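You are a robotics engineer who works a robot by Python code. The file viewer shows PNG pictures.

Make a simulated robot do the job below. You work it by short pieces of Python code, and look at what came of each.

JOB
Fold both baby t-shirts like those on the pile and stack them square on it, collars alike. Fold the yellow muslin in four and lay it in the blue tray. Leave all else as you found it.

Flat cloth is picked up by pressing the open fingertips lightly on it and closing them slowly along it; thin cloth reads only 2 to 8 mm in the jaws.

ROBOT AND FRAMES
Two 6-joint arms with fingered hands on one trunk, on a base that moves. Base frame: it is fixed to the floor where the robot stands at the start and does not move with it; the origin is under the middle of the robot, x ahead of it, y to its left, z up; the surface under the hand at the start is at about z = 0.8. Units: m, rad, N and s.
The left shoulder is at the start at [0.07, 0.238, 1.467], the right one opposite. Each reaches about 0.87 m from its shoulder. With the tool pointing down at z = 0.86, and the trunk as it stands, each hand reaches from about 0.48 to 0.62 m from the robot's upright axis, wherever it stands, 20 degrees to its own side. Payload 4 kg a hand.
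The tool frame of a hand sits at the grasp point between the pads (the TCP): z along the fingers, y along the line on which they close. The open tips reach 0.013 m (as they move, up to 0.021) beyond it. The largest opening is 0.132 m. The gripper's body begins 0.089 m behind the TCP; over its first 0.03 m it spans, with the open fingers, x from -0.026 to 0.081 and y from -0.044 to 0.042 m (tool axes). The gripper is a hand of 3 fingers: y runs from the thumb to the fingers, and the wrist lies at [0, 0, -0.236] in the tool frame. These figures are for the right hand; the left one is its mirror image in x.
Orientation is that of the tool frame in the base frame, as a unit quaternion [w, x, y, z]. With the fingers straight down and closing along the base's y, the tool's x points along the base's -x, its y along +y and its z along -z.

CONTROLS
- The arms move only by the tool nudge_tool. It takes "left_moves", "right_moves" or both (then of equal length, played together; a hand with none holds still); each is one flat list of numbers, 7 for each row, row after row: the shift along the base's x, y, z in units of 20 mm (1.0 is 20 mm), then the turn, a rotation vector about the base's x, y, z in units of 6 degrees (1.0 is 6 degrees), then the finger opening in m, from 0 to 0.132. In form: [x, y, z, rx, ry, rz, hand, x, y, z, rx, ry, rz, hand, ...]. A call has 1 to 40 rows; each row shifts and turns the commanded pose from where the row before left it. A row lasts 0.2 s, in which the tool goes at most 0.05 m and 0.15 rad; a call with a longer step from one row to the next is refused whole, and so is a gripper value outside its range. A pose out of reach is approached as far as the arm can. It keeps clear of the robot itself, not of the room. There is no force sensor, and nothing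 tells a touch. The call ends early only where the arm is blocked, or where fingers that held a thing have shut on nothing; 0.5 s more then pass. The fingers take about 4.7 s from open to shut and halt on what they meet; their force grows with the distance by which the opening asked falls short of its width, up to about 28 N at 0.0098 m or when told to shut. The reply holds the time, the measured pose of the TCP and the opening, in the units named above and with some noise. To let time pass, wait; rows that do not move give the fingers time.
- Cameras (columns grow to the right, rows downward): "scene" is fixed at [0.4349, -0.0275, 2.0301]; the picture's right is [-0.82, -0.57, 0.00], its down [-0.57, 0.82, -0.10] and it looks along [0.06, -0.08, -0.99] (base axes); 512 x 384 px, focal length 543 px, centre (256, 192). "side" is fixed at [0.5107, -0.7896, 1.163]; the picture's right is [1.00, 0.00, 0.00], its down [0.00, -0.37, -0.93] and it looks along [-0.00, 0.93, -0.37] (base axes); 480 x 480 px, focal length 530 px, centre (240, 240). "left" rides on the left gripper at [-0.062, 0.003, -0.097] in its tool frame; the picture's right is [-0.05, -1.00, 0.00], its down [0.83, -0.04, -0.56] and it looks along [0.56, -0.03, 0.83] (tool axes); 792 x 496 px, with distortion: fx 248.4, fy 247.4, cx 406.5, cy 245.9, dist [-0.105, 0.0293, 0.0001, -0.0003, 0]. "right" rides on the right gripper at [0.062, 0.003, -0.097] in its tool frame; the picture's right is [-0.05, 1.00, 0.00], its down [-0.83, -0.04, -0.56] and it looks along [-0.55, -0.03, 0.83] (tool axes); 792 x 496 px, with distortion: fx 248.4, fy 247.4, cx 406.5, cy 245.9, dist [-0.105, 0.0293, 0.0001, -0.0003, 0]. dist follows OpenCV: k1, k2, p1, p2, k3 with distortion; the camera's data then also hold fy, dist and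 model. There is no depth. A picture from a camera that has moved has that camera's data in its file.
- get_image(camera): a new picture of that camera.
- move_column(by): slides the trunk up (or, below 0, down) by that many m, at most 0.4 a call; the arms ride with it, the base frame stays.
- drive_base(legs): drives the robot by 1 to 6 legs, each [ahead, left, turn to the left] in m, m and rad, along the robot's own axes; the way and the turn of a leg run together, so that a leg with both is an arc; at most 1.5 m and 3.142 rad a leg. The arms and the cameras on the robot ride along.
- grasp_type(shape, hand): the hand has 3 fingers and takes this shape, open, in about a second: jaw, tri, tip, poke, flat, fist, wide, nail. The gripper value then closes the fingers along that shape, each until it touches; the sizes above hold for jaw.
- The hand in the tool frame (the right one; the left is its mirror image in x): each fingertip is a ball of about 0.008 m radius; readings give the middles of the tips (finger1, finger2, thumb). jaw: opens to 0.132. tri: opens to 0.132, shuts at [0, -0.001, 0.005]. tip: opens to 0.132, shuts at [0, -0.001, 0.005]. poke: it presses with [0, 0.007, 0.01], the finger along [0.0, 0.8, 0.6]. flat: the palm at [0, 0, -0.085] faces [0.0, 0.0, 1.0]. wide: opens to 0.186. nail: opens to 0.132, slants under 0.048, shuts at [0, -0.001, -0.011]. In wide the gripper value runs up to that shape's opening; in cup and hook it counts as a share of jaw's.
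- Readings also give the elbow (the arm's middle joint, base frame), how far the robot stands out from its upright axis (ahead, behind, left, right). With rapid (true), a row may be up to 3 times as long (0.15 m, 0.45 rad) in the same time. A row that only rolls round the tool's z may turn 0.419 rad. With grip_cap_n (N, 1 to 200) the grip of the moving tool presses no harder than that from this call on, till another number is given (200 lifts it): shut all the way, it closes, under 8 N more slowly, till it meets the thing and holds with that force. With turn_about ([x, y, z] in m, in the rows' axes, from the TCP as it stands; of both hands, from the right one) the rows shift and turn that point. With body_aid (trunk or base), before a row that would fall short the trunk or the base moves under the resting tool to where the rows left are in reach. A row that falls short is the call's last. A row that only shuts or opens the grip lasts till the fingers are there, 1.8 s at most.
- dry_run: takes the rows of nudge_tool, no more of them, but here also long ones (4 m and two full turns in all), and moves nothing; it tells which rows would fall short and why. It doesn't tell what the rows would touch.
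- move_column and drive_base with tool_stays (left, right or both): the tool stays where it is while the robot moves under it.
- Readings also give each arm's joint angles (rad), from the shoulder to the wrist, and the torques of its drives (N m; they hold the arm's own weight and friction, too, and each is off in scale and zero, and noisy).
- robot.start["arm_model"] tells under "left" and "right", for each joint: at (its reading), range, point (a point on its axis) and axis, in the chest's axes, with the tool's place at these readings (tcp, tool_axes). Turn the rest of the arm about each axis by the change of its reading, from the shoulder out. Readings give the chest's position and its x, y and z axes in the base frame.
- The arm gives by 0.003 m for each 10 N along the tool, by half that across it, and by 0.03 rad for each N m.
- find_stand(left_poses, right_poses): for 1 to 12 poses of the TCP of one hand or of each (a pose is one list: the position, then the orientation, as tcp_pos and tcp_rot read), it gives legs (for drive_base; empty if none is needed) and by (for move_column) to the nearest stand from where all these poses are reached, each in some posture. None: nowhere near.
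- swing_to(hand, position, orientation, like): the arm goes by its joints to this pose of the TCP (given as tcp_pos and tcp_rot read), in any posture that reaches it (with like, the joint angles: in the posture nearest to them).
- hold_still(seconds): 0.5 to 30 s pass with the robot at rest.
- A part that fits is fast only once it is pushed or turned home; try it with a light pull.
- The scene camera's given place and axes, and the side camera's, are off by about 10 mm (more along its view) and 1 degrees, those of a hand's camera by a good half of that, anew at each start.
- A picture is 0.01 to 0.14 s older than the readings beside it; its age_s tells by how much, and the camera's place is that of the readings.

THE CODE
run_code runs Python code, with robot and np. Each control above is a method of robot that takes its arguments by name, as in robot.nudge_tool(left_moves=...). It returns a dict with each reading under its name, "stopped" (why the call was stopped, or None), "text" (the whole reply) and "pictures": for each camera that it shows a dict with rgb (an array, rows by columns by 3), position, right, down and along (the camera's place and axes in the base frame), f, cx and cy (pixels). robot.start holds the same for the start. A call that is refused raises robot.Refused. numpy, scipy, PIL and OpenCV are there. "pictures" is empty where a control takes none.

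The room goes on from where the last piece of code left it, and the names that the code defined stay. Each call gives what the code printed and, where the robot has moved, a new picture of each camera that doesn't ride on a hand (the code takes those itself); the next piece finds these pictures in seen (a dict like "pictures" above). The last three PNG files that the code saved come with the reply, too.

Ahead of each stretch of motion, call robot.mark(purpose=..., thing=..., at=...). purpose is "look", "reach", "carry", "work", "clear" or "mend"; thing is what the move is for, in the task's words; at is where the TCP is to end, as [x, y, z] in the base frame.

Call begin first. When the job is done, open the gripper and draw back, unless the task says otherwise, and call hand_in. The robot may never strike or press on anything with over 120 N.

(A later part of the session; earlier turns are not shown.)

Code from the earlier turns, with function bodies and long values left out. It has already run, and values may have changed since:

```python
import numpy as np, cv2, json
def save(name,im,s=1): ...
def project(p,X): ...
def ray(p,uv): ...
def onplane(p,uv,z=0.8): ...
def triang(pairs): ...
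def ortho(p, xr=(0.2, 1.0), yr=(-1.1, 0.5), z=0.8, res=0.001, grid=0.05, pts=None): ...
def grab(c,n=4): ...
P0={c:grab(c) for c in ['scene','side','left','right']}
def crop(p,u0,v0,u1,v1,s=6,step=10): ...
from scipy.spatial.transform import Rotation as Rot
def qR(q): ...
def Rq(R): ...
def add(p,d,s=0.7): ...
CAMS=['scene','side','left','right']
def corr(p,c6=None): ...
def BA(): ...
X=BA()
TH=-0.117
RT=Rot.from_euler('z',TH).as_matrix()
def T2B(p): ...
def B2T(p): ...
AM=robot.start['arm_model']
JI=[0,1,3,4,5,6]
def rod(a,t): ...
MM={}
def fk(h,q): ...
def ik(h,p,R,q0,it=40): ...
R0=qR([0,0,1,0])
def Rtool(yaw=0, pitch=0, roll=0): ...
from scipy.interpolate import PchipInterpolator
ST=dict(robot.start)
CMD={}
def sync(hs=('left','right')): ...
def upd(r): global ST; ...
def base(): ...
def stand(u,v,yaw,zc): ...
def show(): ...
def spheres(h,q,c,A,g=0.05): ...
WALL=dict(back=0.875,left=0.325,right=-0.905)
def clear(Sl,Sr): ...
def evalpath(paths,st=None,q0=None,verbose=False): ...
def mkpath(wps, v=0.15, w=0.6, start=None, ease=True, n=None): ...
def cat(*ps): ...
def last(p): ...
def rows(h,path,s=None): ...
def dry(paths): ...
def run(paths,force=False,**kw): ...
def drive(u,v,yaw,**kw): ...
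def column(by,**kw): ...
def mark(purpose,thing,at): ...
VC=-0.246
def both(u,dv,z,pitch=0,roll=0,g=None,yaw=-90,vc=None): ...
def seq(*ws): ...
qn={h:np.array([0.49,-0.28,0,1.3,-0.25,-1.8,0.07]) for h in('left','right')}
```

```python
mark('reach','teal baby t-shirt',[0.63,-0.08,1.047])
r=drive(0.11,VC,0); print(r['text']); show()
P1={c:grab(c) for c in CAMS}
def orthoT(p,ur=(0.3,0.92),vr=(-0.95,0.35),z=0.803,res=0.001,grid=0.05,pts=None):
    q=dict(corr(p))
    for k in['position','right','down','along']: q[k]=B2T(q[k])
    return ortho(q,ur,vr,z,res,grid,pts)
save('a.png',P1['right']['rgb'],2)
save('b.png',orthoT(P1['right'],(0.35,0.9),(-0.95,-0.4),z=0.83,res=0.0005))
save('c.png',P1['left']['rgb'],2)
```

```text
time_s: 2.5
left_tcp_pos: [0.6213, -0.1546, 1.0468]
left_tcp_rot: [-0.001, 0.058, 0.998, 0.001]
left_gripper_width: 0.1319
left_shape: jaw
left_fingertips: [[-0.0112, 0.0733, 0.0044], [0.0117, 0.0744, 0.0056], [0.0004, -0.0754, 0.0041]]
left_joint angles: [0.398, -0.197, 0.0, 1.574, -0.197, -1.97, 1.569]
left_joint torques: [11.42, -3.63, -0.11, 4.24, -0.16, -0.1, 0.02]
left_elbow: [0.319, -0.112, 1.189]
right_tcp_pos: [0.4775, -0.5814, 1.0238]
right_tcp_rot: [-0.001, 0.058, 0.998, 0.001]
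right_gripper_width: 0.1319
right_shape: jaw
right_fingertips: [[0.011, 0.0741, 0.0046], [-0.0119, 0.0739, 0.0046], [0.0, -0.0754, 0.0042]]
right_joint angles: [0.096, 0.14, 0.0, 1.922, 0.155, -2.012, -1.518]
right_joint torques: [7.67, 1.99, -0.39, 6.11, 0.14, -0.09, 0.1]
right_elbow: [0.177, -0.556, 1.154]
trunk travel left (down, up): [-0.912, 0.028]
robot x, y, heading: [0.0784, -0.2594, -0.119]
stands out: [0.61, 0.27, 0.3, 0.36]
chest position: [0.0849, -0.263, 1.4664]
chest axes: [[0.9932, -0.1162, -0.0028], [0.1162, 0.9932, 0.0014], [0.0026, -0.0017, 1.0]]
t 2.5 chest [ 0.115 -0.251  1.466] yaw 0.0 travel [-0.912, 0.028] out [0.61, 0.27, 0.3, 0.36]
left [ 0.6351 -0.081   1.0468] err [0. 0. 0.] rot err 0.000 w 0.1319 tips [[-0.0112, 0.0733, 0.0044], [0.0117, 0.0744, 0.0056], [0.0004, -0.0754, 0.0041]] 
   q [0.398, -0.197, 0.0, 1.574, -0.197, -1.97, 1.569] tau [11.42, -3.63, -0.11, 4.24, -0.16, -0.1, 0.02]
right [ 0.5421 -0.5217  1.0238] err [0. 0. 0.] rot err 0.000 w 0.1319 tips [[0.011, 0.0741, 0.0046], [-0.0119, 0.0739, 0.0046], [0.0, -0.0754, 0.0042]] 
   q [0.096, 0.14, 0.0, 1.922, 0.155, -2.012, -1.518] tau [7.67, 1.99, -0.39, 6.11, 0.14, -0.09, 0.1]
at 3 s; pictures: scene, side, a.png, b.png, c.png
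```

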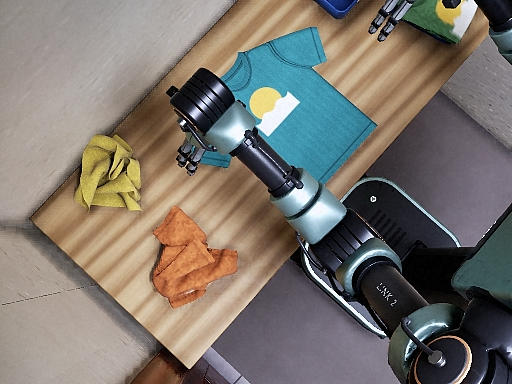

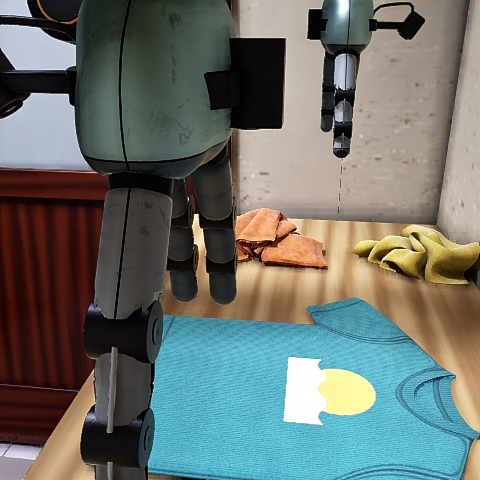

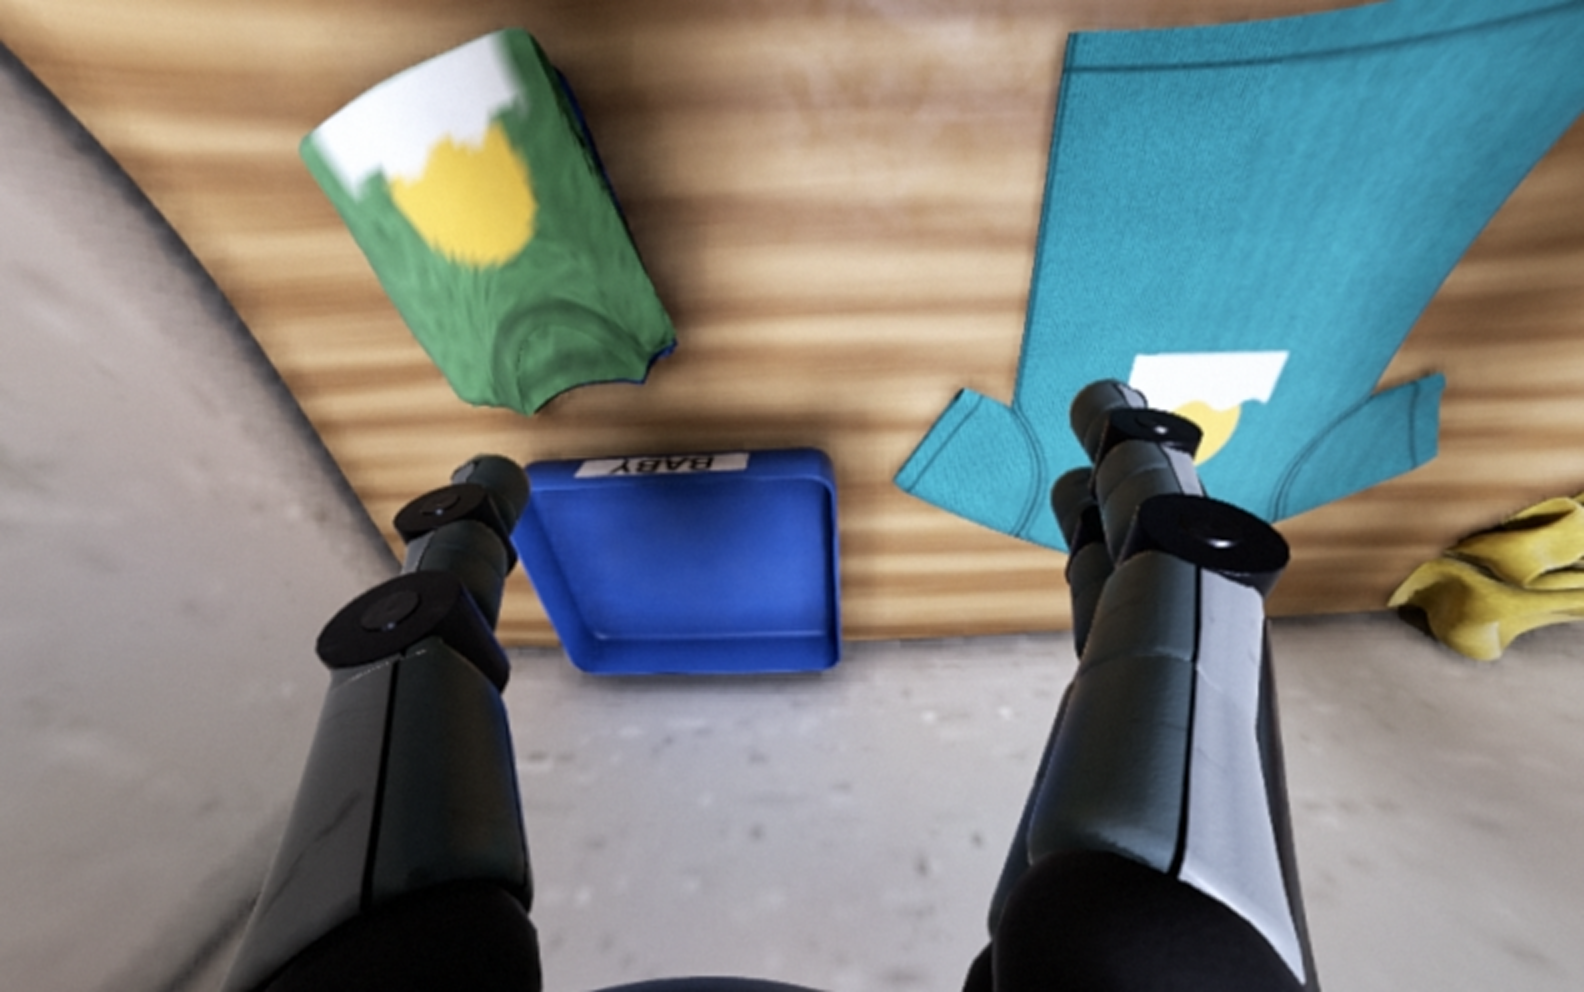

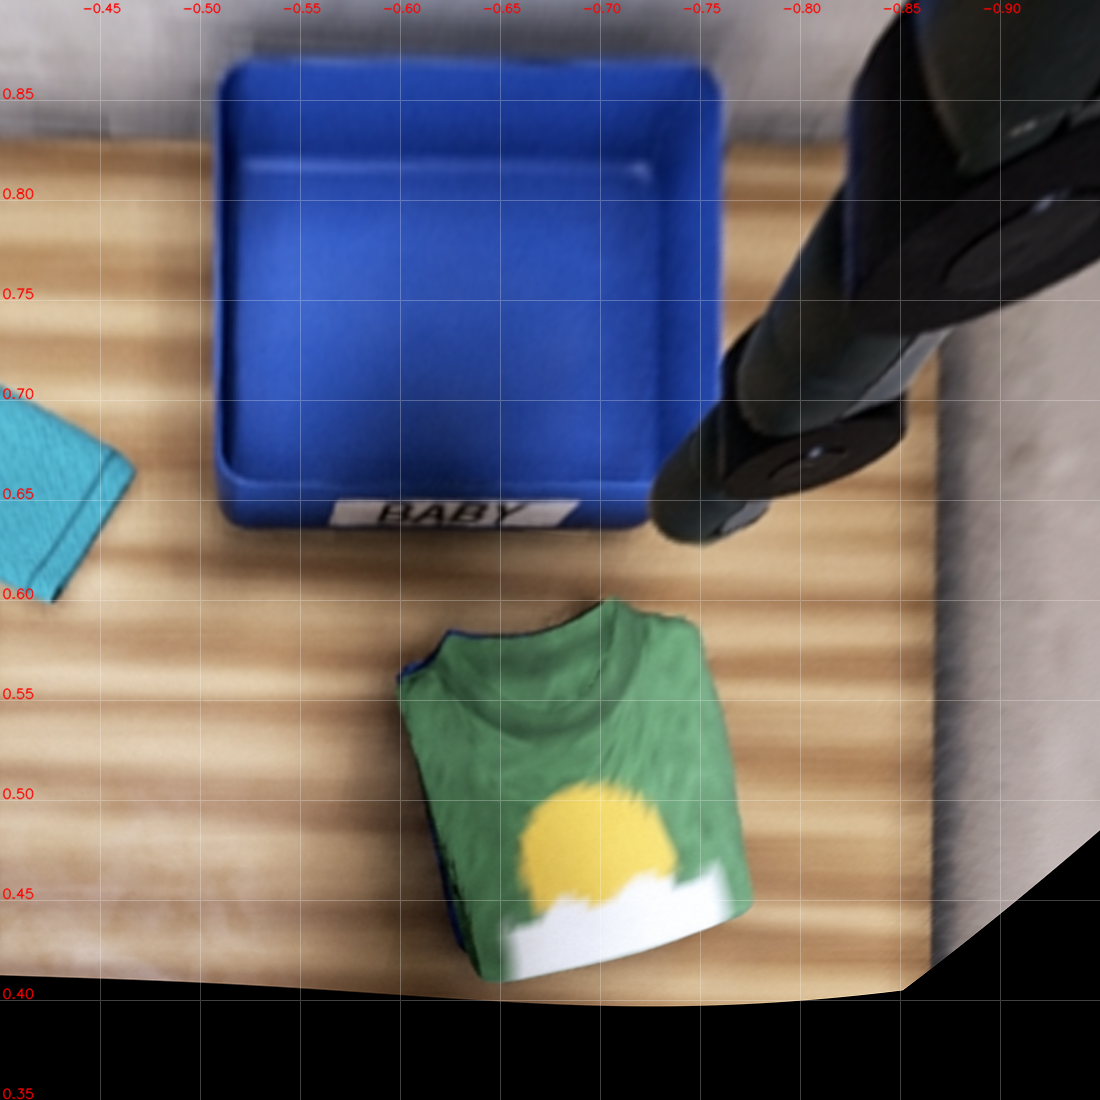

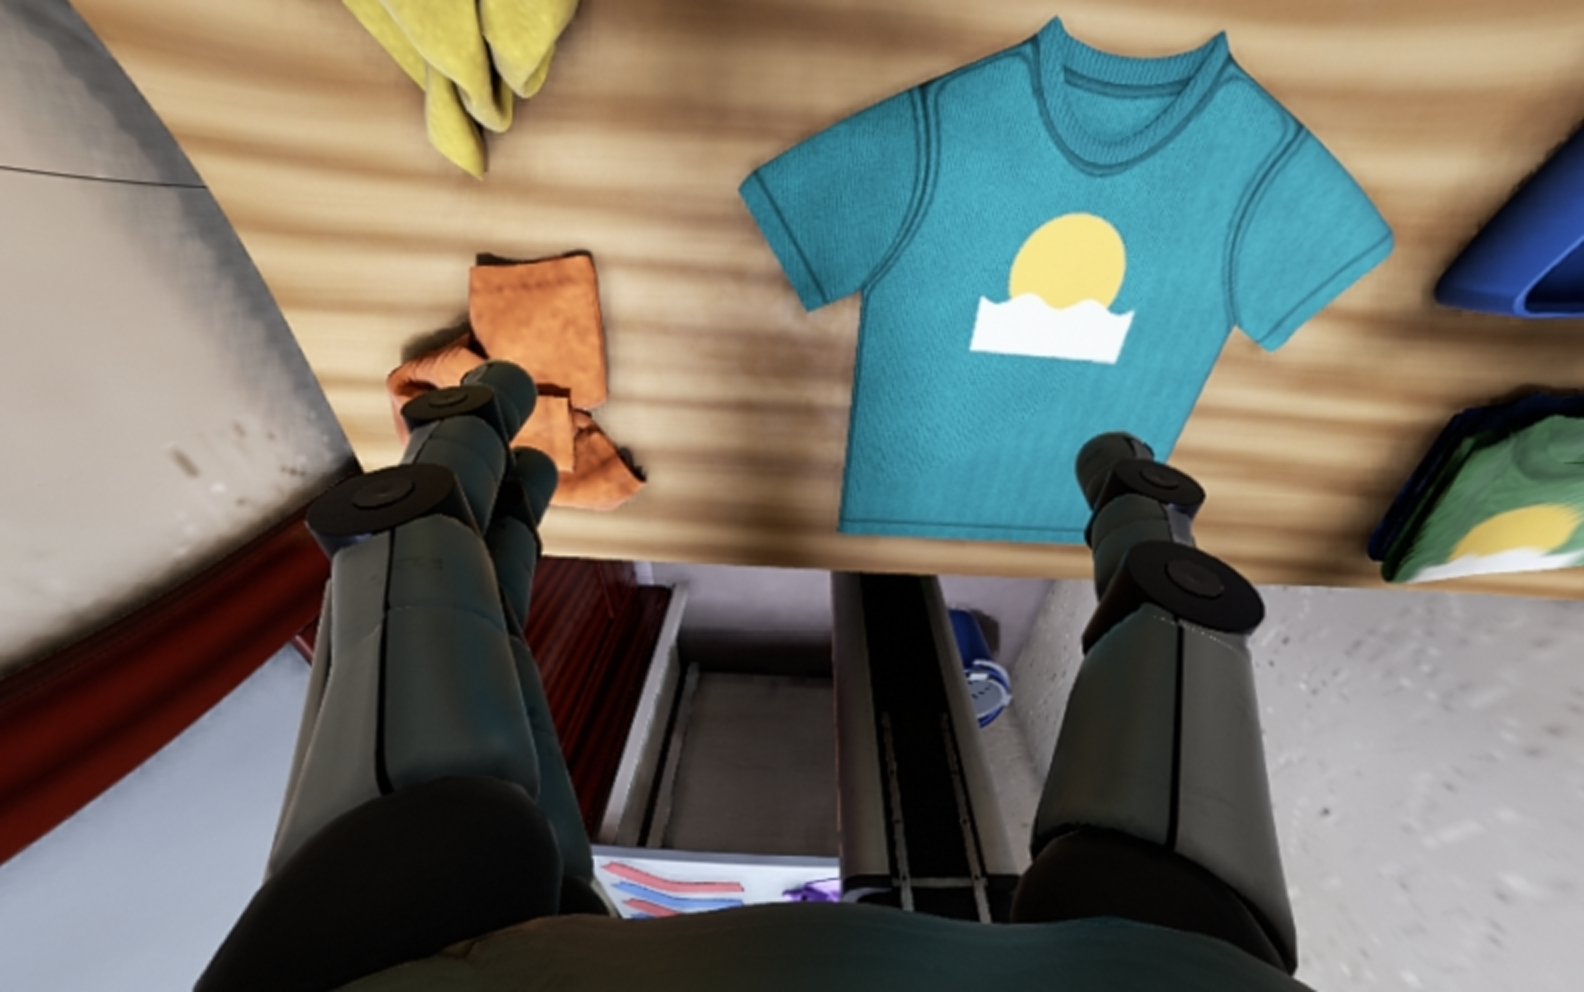

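```python
add(P1['left'],dict(hemL=(419.3,266),pBL=(484.5,174.5),pBR=(557.5,181.5),pTL=(490,147.5),pTR=(567,154.5),sLt=(368.5,94.5),sLb=(404,155),aL=(430,145.5),cL=(528,7),cR=(612.5,14.5),sRb=(635,175.5),aR=(617,163)),1.0)
add(P1['right'],dict(hemR=(534.5,16),pBL=(644,175.5),pBR=(567,177.5),pTL=(634.5,201),sRt=(446,241),sRb=(481,193.5),aR=(505.5,203),sLb=(721.5,186),sLt=(718.5,227.5)),1.0)
X=BA()
for k,v in X.items(): print(k,np.round(B2T(v),4))
def tri(*prs):
    Xx,res=triang([(corr(p),uv) for p,uv in prs]); return np.round(B2T(Xx),4),np.round(res,4)
print('pile collar right tip',tri((P1['right'],(265,207.5)),(P0['right'],(74,235.5))))
print('pile sun-cloud left notch',tri((P1['right'],(250,61)),(P0['scene'],(452,24))))
save('a.png',np.hstack([orthoT(P0['right'],(0.38,0.64),(-0.82,-0.56),z=0.835,res=0.0005),orthoT(P1['right'],(0.38,0.64),(-0.82,-0.56),z=0.835,res=0.0005),orthoT(P0['scene'],(0.38,0.64),(-0.82,-0.56),z=0.835,res=0.0005)]))
save('b.png',crop(P1['left'],660,170,792,310,8,20))
```

```text
scene [-0.0039 -0.0015 -0.0046  0.0084  0.0035 -0.0056]
side [-0.0017 -0.0009  0.0034 -0.0037  0.0015 -0.0059]
left [-0.0008  0.0044  0.0015  0.0005 -0.0044 -0.0016]
right [ 0.0074  0.0004  0.0023  0.0075 -0.0079  0.0056]
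table,shirt z [0.80047412 0.80480418] [0.00215554 0.00123593] rms 0.5028328711856844 2.1445752590384615
aL [ 0.6252 -0.1111  0.8036]
aR [ 0.624  -0.3834  0.8042]
cL [ 0.7778 -0.2015  0.8036]
cR [ 0.7772 -0.2947  0.8047]
hemL [ 0.4218 -0.1127  0.8041]
hemR [ 0.4207 -0.3807  0.8052]
oA [0.6439 0.0687 0.8046]
pBL [ 0.5912 -0.1918  0.8048]
pBR [ 0.5902 -0.3025  0.805 ]
pTL [ 0.6287 -0.1915  0.8051]
pTR [ 0.6285 -0.3024  0.8046]
sLb [ 0.611  -0.0763  0.8076]
sLt [ 0.6823 -0.0306  0.8055]
sRb [ 0.6093 -0.4196  0.8049]
sRt [ 0.6815 -0.4651  0.805 ]
tFL [0.8674 0.3127 0.8007]
tNL [0.3746 0.3118 0.8003]
pile collar right tip (array([ 0.6   , -0.705 ,  0.8298]), array([0.0005, 0.0005]))
pile sun-cloud left notch (array([ 0.4475, -0.6468,  0.8673]), array([0.0012, 0.0012]))
at 3 s; pictures: a.png, b.png
```

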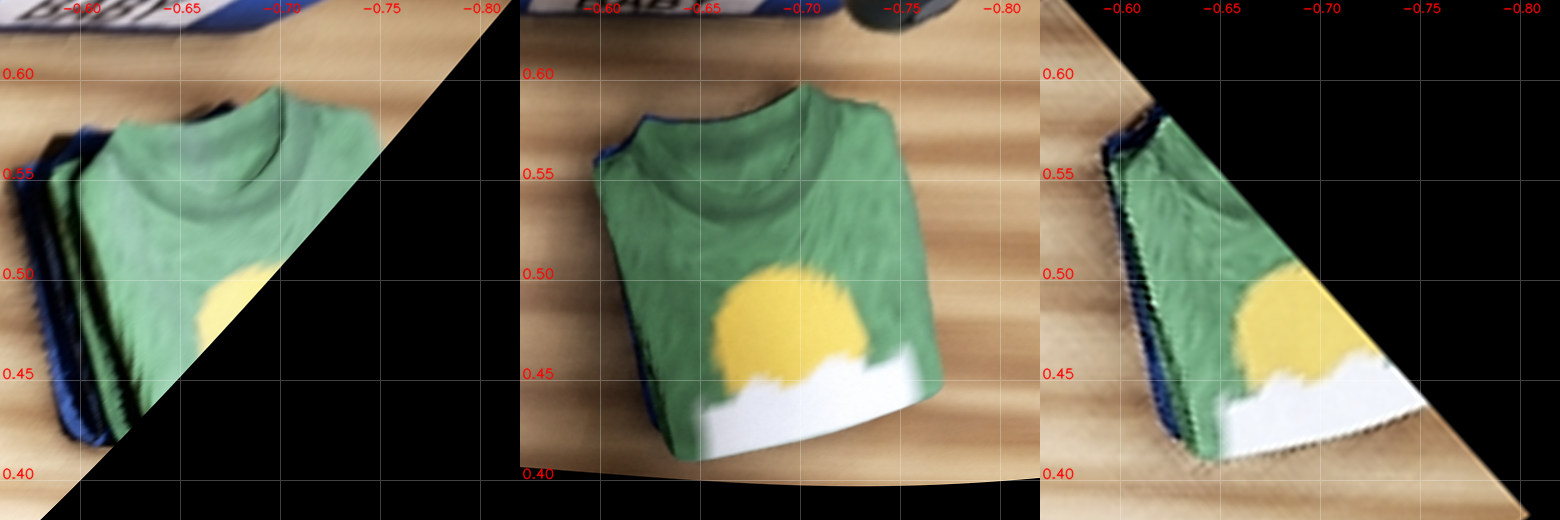

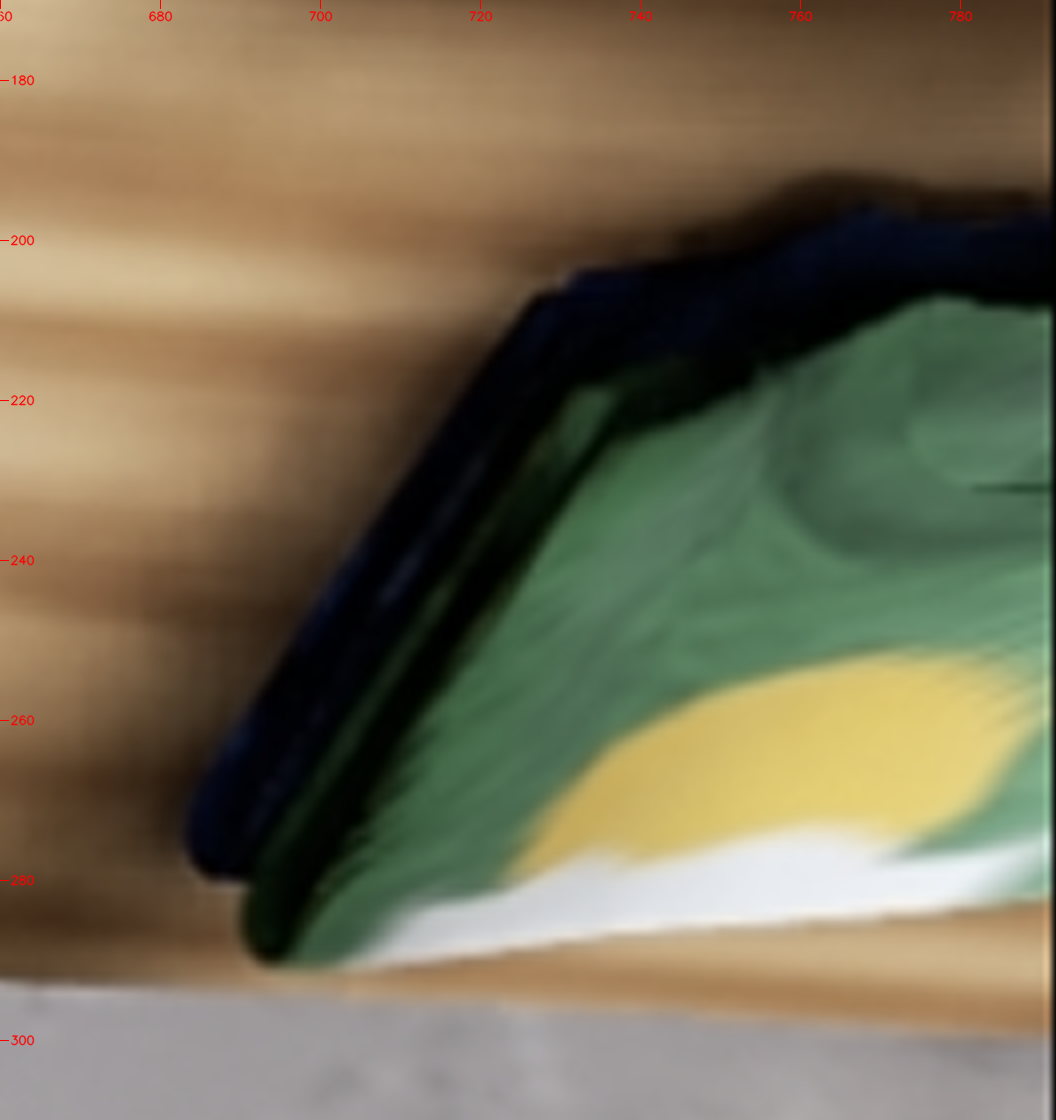

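```python
VC=-0.247
w=both(0.703,0.118,1.02,g=0.04)
w['left']=(w['left'][0],w['left'][1],0.055)
p=mkpath(seq(w),v=0.15,w=0.6)
print(dry(p))
mark('reach','teal baby t-shirt',[0.703,VC+0.118,0.86])
run(p); show()
column(-0.155); show()
P2={c:grab(c) for c in CAMS}
save('a.png',P2['left']['rgb'],2); save('b.png',P2['right']['rgb'],2)
save('c.png',np.hstack([orthoT(P2['left'],(0.6,0.82),(-0.22,0.0),z=0.805,res=0.0004,grid=0.02),orthoT(P2['right'],(0.6,0.82),(-0.49,-0.27),z=0.805,res=0.0004,grid=0.02)]))
```

```text
every row is in reach
left fingertips at the last pose, as now bent (base frame): [[0.754, -0.229, 1.016], [0.757, -0.206, 1.016], [0.608, -0.2, 1.017]]
right fingertips at the last pose, as now bent (base frame): [[0.729, -0.439, 1.017], [0.726, -0.463, 1.017], [0.579, -0.433, 1.018]]
rows 17 {'err': np.float64(0.0002), 'marL': np.float64(0.05), 'marR': np.float64(0.0), 'dq': np.float64(0.12), 'arms': np.float64(0.056), 'wall': np.float64(0.118), 'table': np.float64(0.274)}
t 7.1 chest [ 0.115 -0.249  1.466] yaw 0.0 travel [-0.912, 0.028] out [0.66, 0.27, 0.3, 0.3]
left [ 0.7019 -0.1276  1.0204] err [-1.1  1.4  0.4] rot err 0.004 w 0.055 tips [[-0.0124, 0.0347, 0.0051], [0.0121, 0.0349, 0.0049], [0.0003, -0.0363, 0.0031]] 
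   q [0.62, -0.241, 0.0, 1.124, -0.195, -1.754, 0.108] tau [14.58, -4.85, -0.42, 4.25, -0.04, -0.03, 0.07]
right [ 0.7011 -0.363   1.0221] err [-1.9  2.   2.1] rot err 0.003 w 0.0395 tips [[0.0119, 0.0277, 0.0045], [-0.0127, 0.0278, 0.005], [0.0001, -0.0296, 0.0047]] 
   q [0.618, -0.26, 0.0, 1.126, -0.216, -1.754, 0.115] tau [14.84, -3.83, -0.06, 6.05, 0.01, 0.01, 0.06]
t 9.5 chest [ 0.115 -0.249  1.312] yaw 0.0 travel [-0.757, 0.183] out [0.66, 0.27, 0.3, 0.3]
left [ 0.7011 -0.1278  0.8667] err [0. 0. 0.] rot err 0.000 w 0.055 tips [[-0.0124, 0.0347, 0.0051], [0.0121, 0.0349, 0.0049], [0.0003, -0.0363, 0.0031]] 
   q [0.618, -0.243, 0.0, 1.127, -0.195, -1.756, 0.108] tau [13.83, -4.49, 0.05, 4.1, 0.06, 0.07, 0.08]
right [ 0.7002 -0.3627  0.8676] err [0. 0. 0.] rot err 0.000 w 0.0395 tips [[0.0119, 0.0277, 0.0045], [-0.0127, 0.0278, 0.005], [0.0001, -0.0296, 0.0047]] 
   q [0.618, -0.26, 0.0, 1.126, -0.218, -1.754, 0.115] tau [15.39, -4.1, -0.4, 5.95, 0.01, 0.1, 0.13]
at 10 s; pictures: scene, side, a.png, b.png, c.png
```

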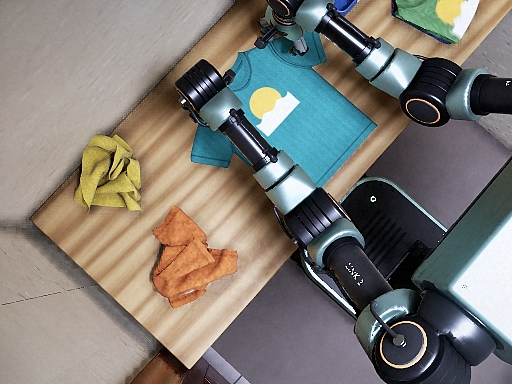

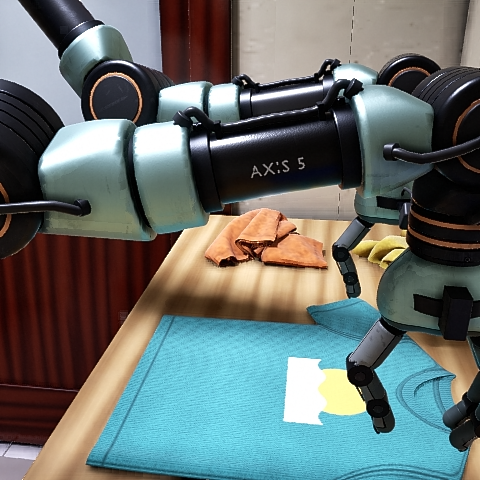

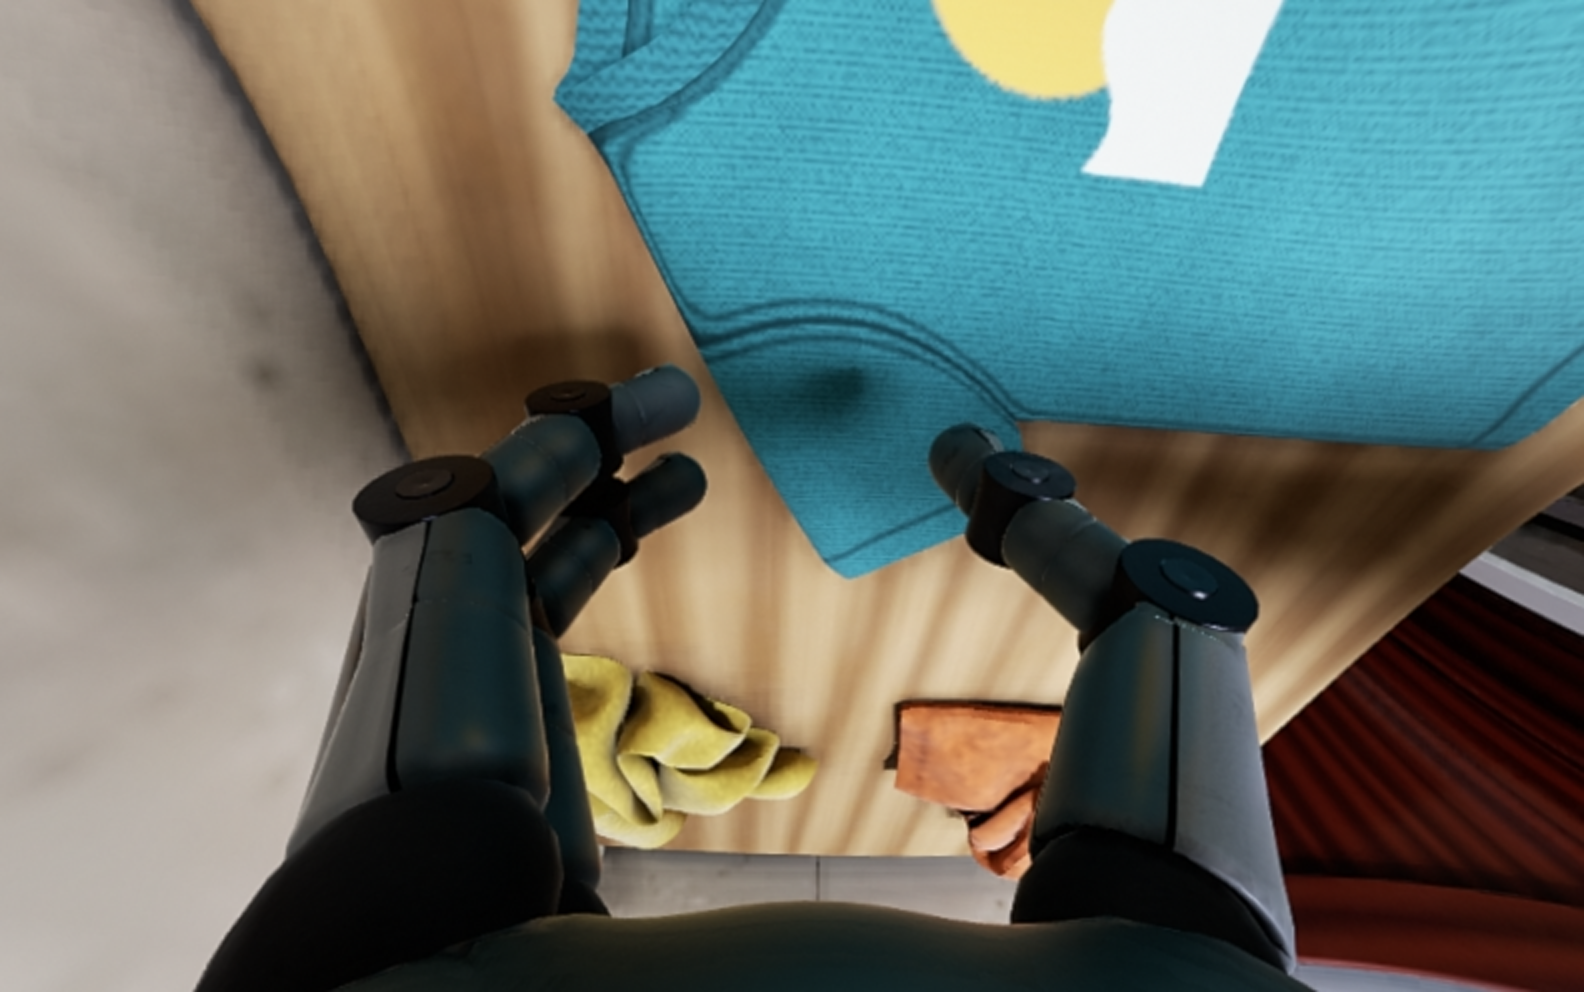

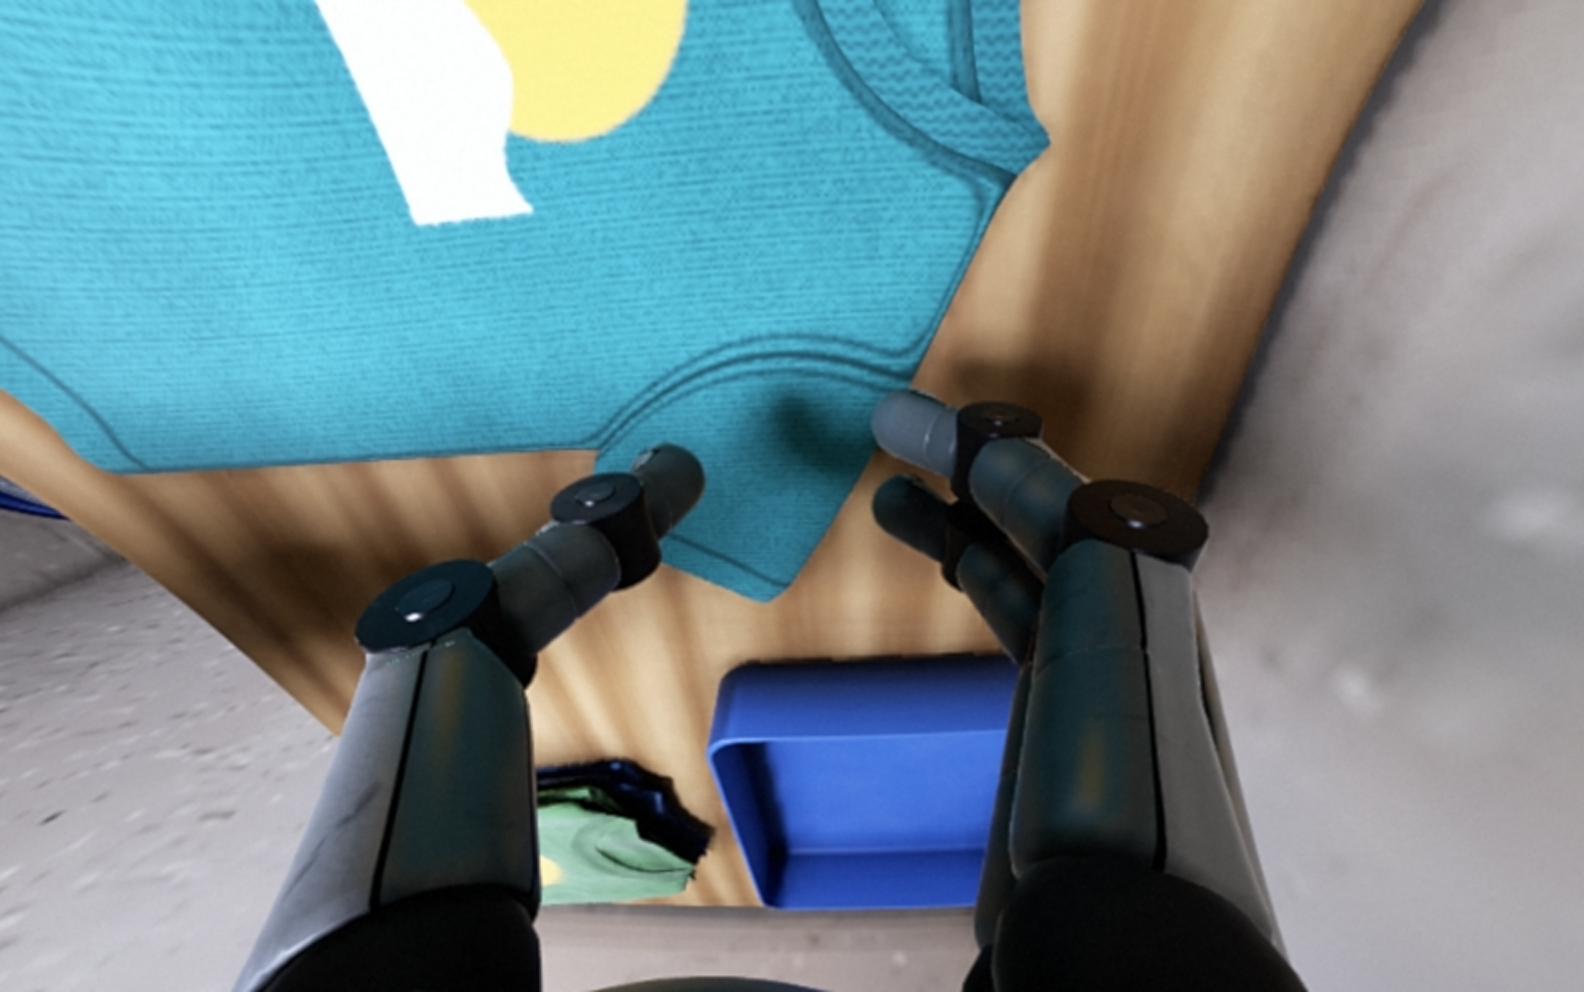

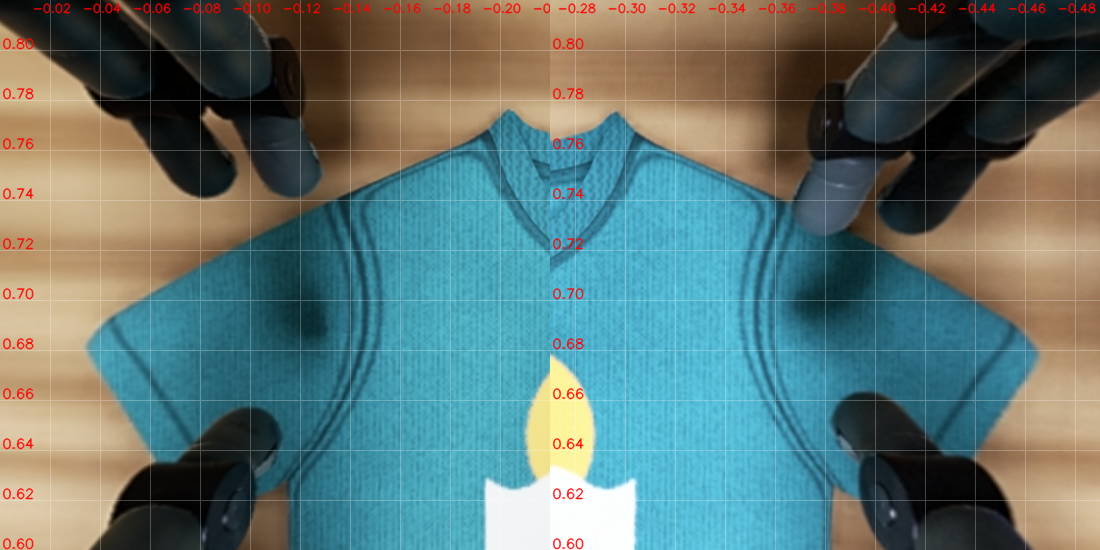

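```python
add(P2['left'],dict(cL=(277.5,48),pTL=(541,85.5),pBL=(601,93),aL=(511,210.5),sLt=(423.5,289)),1.5)
add(P2['right'],dict(cR=(526,70),pTR=(266,106),pBR=(207.5,112),aR=(297,225),sRt=(386,301)),1.5)
X=BA()
def meas(n=6):
    rs=[robot.get_image(camera='scene') for i in range(n)]
    out=dict(rs[-1])
    for k in rs[0]:
        if k.endswith(('tcp_pos','torques','angles','fingertips','width')) or k in('chest position','chest axes'):
            out[k]=np.round(np.mean([r[k] for r in rs],0),4).tolist()
    for h in('left','right'): out[h+'_tcp_rot']=Rq(Rot.from_matrix([qR(r[h+'_tcp_rot']) for r in rs]).mean().as_matrix())
    upd(out); return rs
rs=meas(10); print(np.std([r['left_tcp_pos'] for r in rs],0),np.std([r['left_joint torques'] for r in rs],0)); sync(); show()
```

```text
scene [-0.0058 -0.0013 -0.0031  0.0086  0.0061 -0.0057]
side [-0.0015 -0.0005  0.0032 -0.0035  0.     -0.0028]
left [-0.0007  0.0055  0.0023  0.0007 -0.0035 -0.0013]
right [ 0.007   0.0008  0.002   0.0111 -0.0087  0.0051]
table,shirt z [0.80019973 0.80468307] [0.00207648 0.00113272] rms 0.5121782324495523 2.0451978212076227
Traceback (most recent call last):
  File "code12", line 13, in <module>
    rs=meas(10); print(np.std([r['left_tcp_pos'] for r in rs],0),np.std([r['left_joint torques'] for r in rs],0)); sync(); show()
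  File "code12", line 11, in meas
    for h in('left','right'): out[h+'_tcp_rot']=Rq(Rot.from_matrix([qR(r[h+'_tcp_rot']) for r in rs]).mean().as_matrix())
                                                                       ~^^^^^^^^^^^^^^
KeyError: 'left_tcp_rot'
at 10 s; pictures: none, as the robot has not moved
```

```python
r=robot.get_image(camera='scene'); print(r.keys(), r['text'])
r=robot.dry_run(left_moves=[0,0,-1,0,0,0,0.04]); print(r.keys(), r['text'])
print([a for a in dir(robot) if not a.startswith('_')])
print(ST['left_tcp_pos'])
```

```text
dict_keys(['stopped', 'text', 'taken', 'pictures']) taken
dict_keys(['stopped', 'text', 'every row is in reach', 'left fingertips at the last pose, as now bent (base frame)', 'pictures']) every row is in reach
left fingertips at the last pose, as now bent (base frame): [[0.716, -0.225, 0.841], [0.718, -0.201, 0.841], [0.645, -0.204, 0.842]]
['Refused', 'start']
[0.6814, -0.2088, 0.8667]
at 10 s; pictures: scene, side
```

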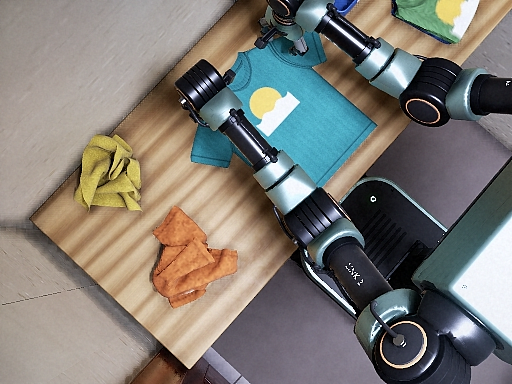

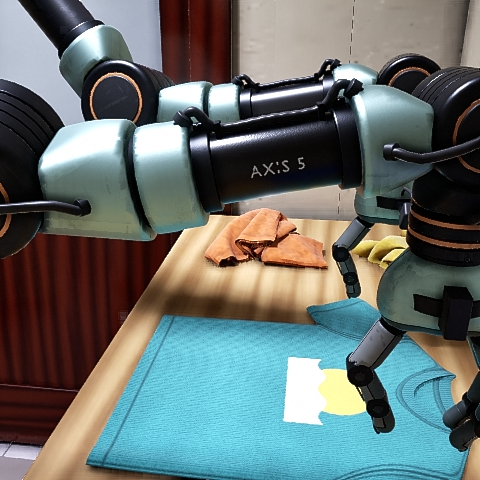

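```python
def contact(h):
    # vertical force guess from the joint torques against the last free reading
    c,A=base(); q=np.array(ST[h+'_joint angles']); p,R,Pp,Ax=fk(h,q)
    return np.array([np.cross(Ax[i],p-Pp[i])[2] for i in range(7)]).round(2)
sync()
p=mkpath(seq(both(0.703,0.116,0.83,g=0.04),both(0.703,0.116,0.8150,g=0.04)),v=0.06)
mark('reach','teal baby t-shirt',[0.703,VC+0.116,0.815])
run(p); show(); print(contact('left'))
P3={c:grab(c,2) for c in ['left','right','side']}
save('a.png',np.vstack([crop(P3['left'],250,120,560,320,4,20),crop(P3['right'],250,120,560,320,4,20)]))
```

```text
rows 6 {'err': np.float64(0.0002), 'marL': np.float64(0.16), 'marR': np.float64(0.15), 'dq': np.float64(0.04), 'arms': np.float64(0.052), 'wall': np.float64(0.117), 'table': np.float64(0.069)}
t 11.2 chest [ 0.114 -0.249  1.312] yaw 0.0 travel [-0.757, 0.183] out [0.66, 0.27, 0.3, 0.3]
left [ 0.7038 -0.1309  0.816 ] err [0.8 0.1 1. ] rot err 0.005 w 0.0391 tips [[-0.0121, 0.0273, 0.0043], [0.012, 0.028, 0.0058], [0.0007, -0.0291, 0.0036]] 
   q [0.627, -0.23, 0.0, 0.951, -0.188, -1.585, 0.134] tau [12.45, -3.41, -0.06, 3.14, 0.17, -0.02, 0.13]
right [ 0.7034 -0.3632  0.8159] err [ 0.4 -0.2  0.9] rot err 0.003 w 0.0397 tips [[0.0119, 0.0277, 0.0045], [-0.0127, 0.0278, 0.005], [0.0001, -0.0296, 0.0047]] 
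   q [0.632, -0.236, 0.0, 0.942, -0.192, -1.585, 0.141] tau [14.44, -4.16, -0.24, 4.91, -0.03, -0.07, 0.14]
[ 0.52 -0.1  -0.    0.31 -0.    0.   -0.  ]
at 12 s; pictures: scene, side, a.png
```

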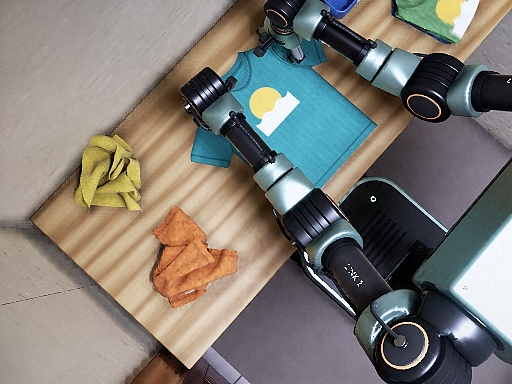

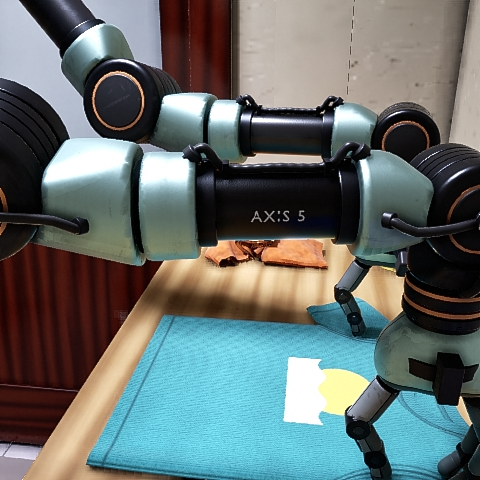

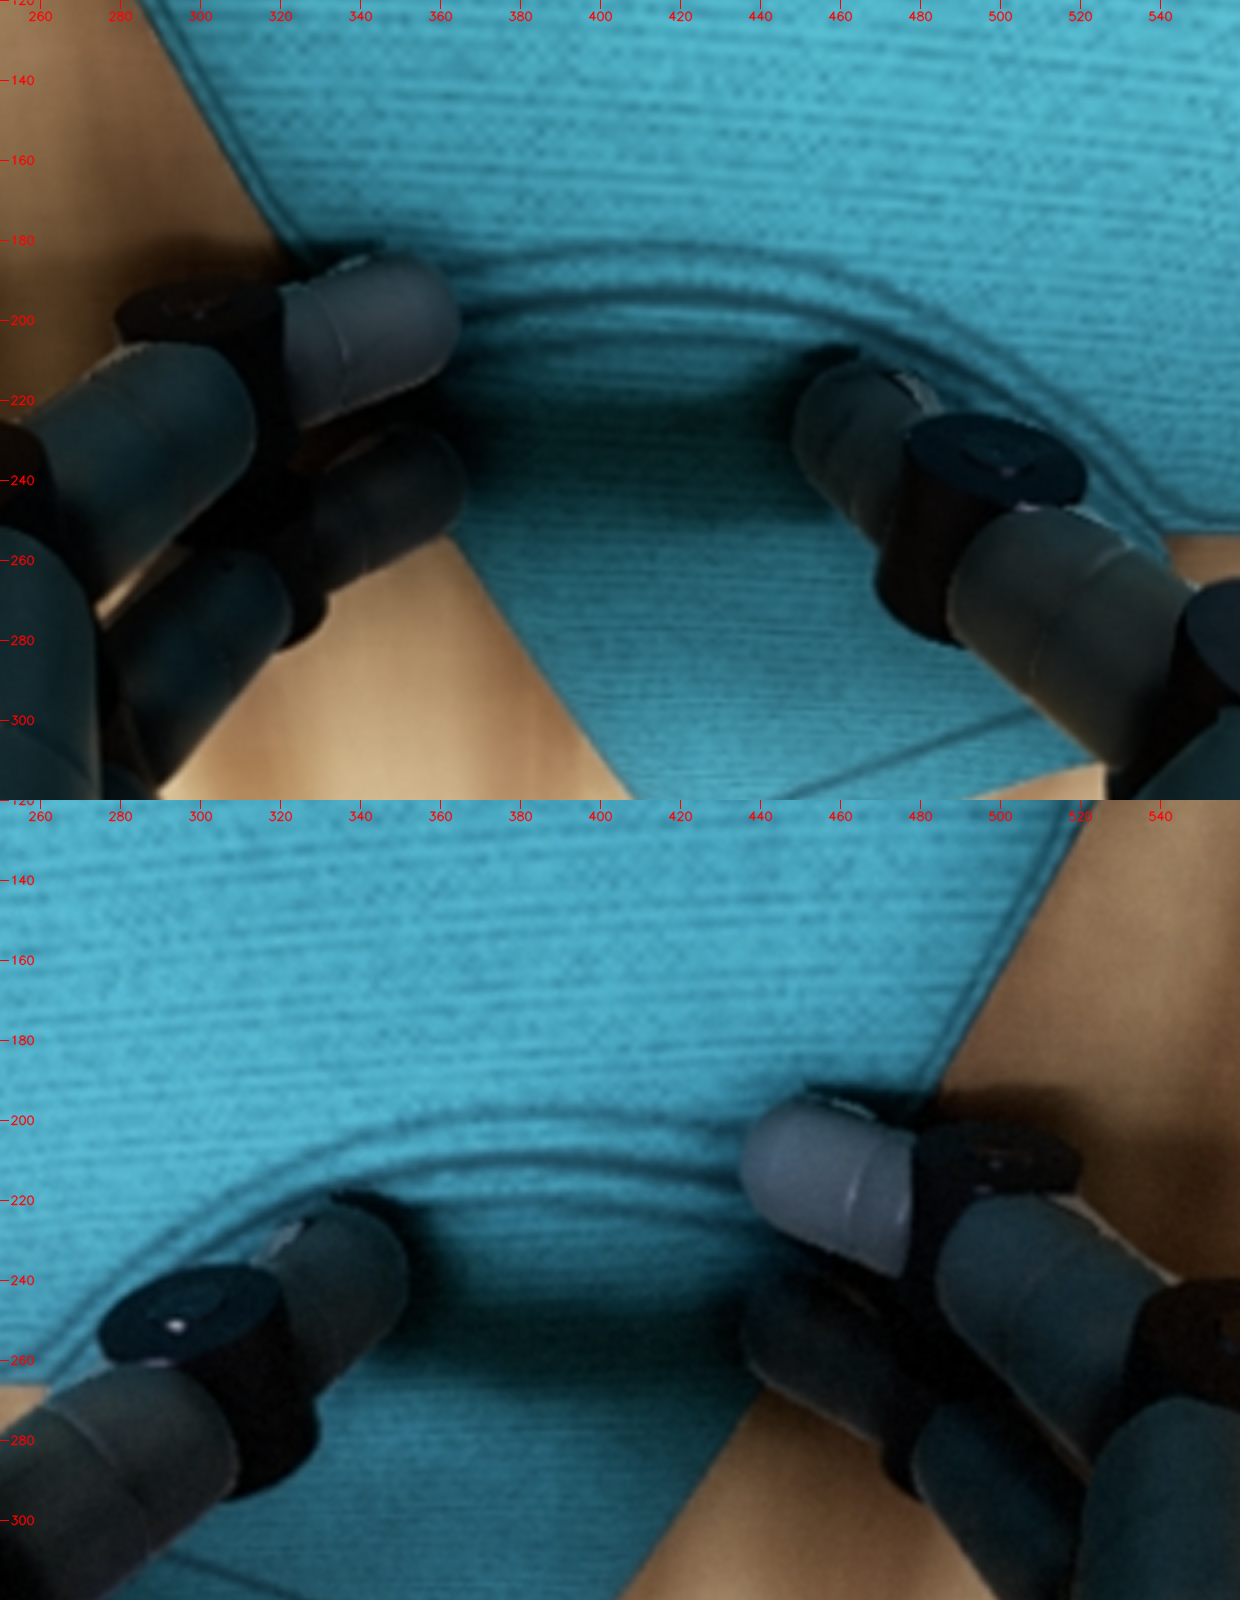

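```python
def closerows(hs,dz=0.0,step=0.004,hold=2,shift=None):
    out={}
    n=int(np.ceil(max(CMD[h][2] for h in hs)/step))
    for h in hs:
        p,R,g=CMD[h]; L=[]; p=p+[0,0,dz]
        if dz: L.append((p,R,g))
        sh=np.zeros(3) if shift is None else np.array(shift[h],float)
        for i in range(1,n+1): L.append((p+sh*i/n,R,g*(1-i/n)))
        L+=[L[-1]]*hold; out[h]=L
    return out
def look(tag=None,cams=('left','right'),s=1.5):
    Pn={c:grab(c,2) for c in CAMS}
    save('a.png',np.vstack([Pn[c]['rgb'] for c in cams]),s)
    return Pn
run(closerows(['left','right'],dz=-0.002)); show()
P3={c:grab(c,2) for c in ['left','right','side']}
save('a.png',np.vstack([crop(P3['left'],250,120,560,320,4,20),crop(P3['right'],250,120,560,320,4,20)]))
```

```text
rows 13 {'err': np.float64(0.0002), 'marL': np.float64(0.18), 'marR': np.float64(0.17), 'dq': np.float64(0.0), 'arms': np.float64(0.052), 'wall': np.float64(0.118), 'table': np.float64(0.067)}
t 14.7 chest [ 0.114 -0.249  1.312] yaw 0.0 travel [-0.757, 0.183] out [0.65, 0.27, 0.3, 0.3]
left [ 0.7035 -0.1312  0.8133] err [ 0.5 -0.2  0.3] rot err 0.003 w 0.0092 tips [[-0.0118, 0.0092, 0.0028], [0.0117, 0.0082, 0.0032], [0.0006, -0.0053, -0.0002]] 
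   q [0.627, -0.229, 0.0, 0.944, -0.187, -1.58, 0.134] tau [12.33, -3.19, -0.19, 3.36, -0.2, -0.08, 0.02]
right [ 0.7033 -0.3629  0.8134] err [0.3 0.1 0.4] rot err 0.003 w 0.0078 tips [[0.0123, 0.0066, 0.0034], [-0.012, 0.0085, 0.0029], [-0.0002, -0.0063, 0.0007]] 
   q [0.63, -0.236, 0.0, 0.937, -0.192, -1.58, 0.141] tau [14.51, -3.22, -0.64, 5.61, -0.12, -0.08, 0.07]
at 15 s; pictures: scene, side, a.png
```

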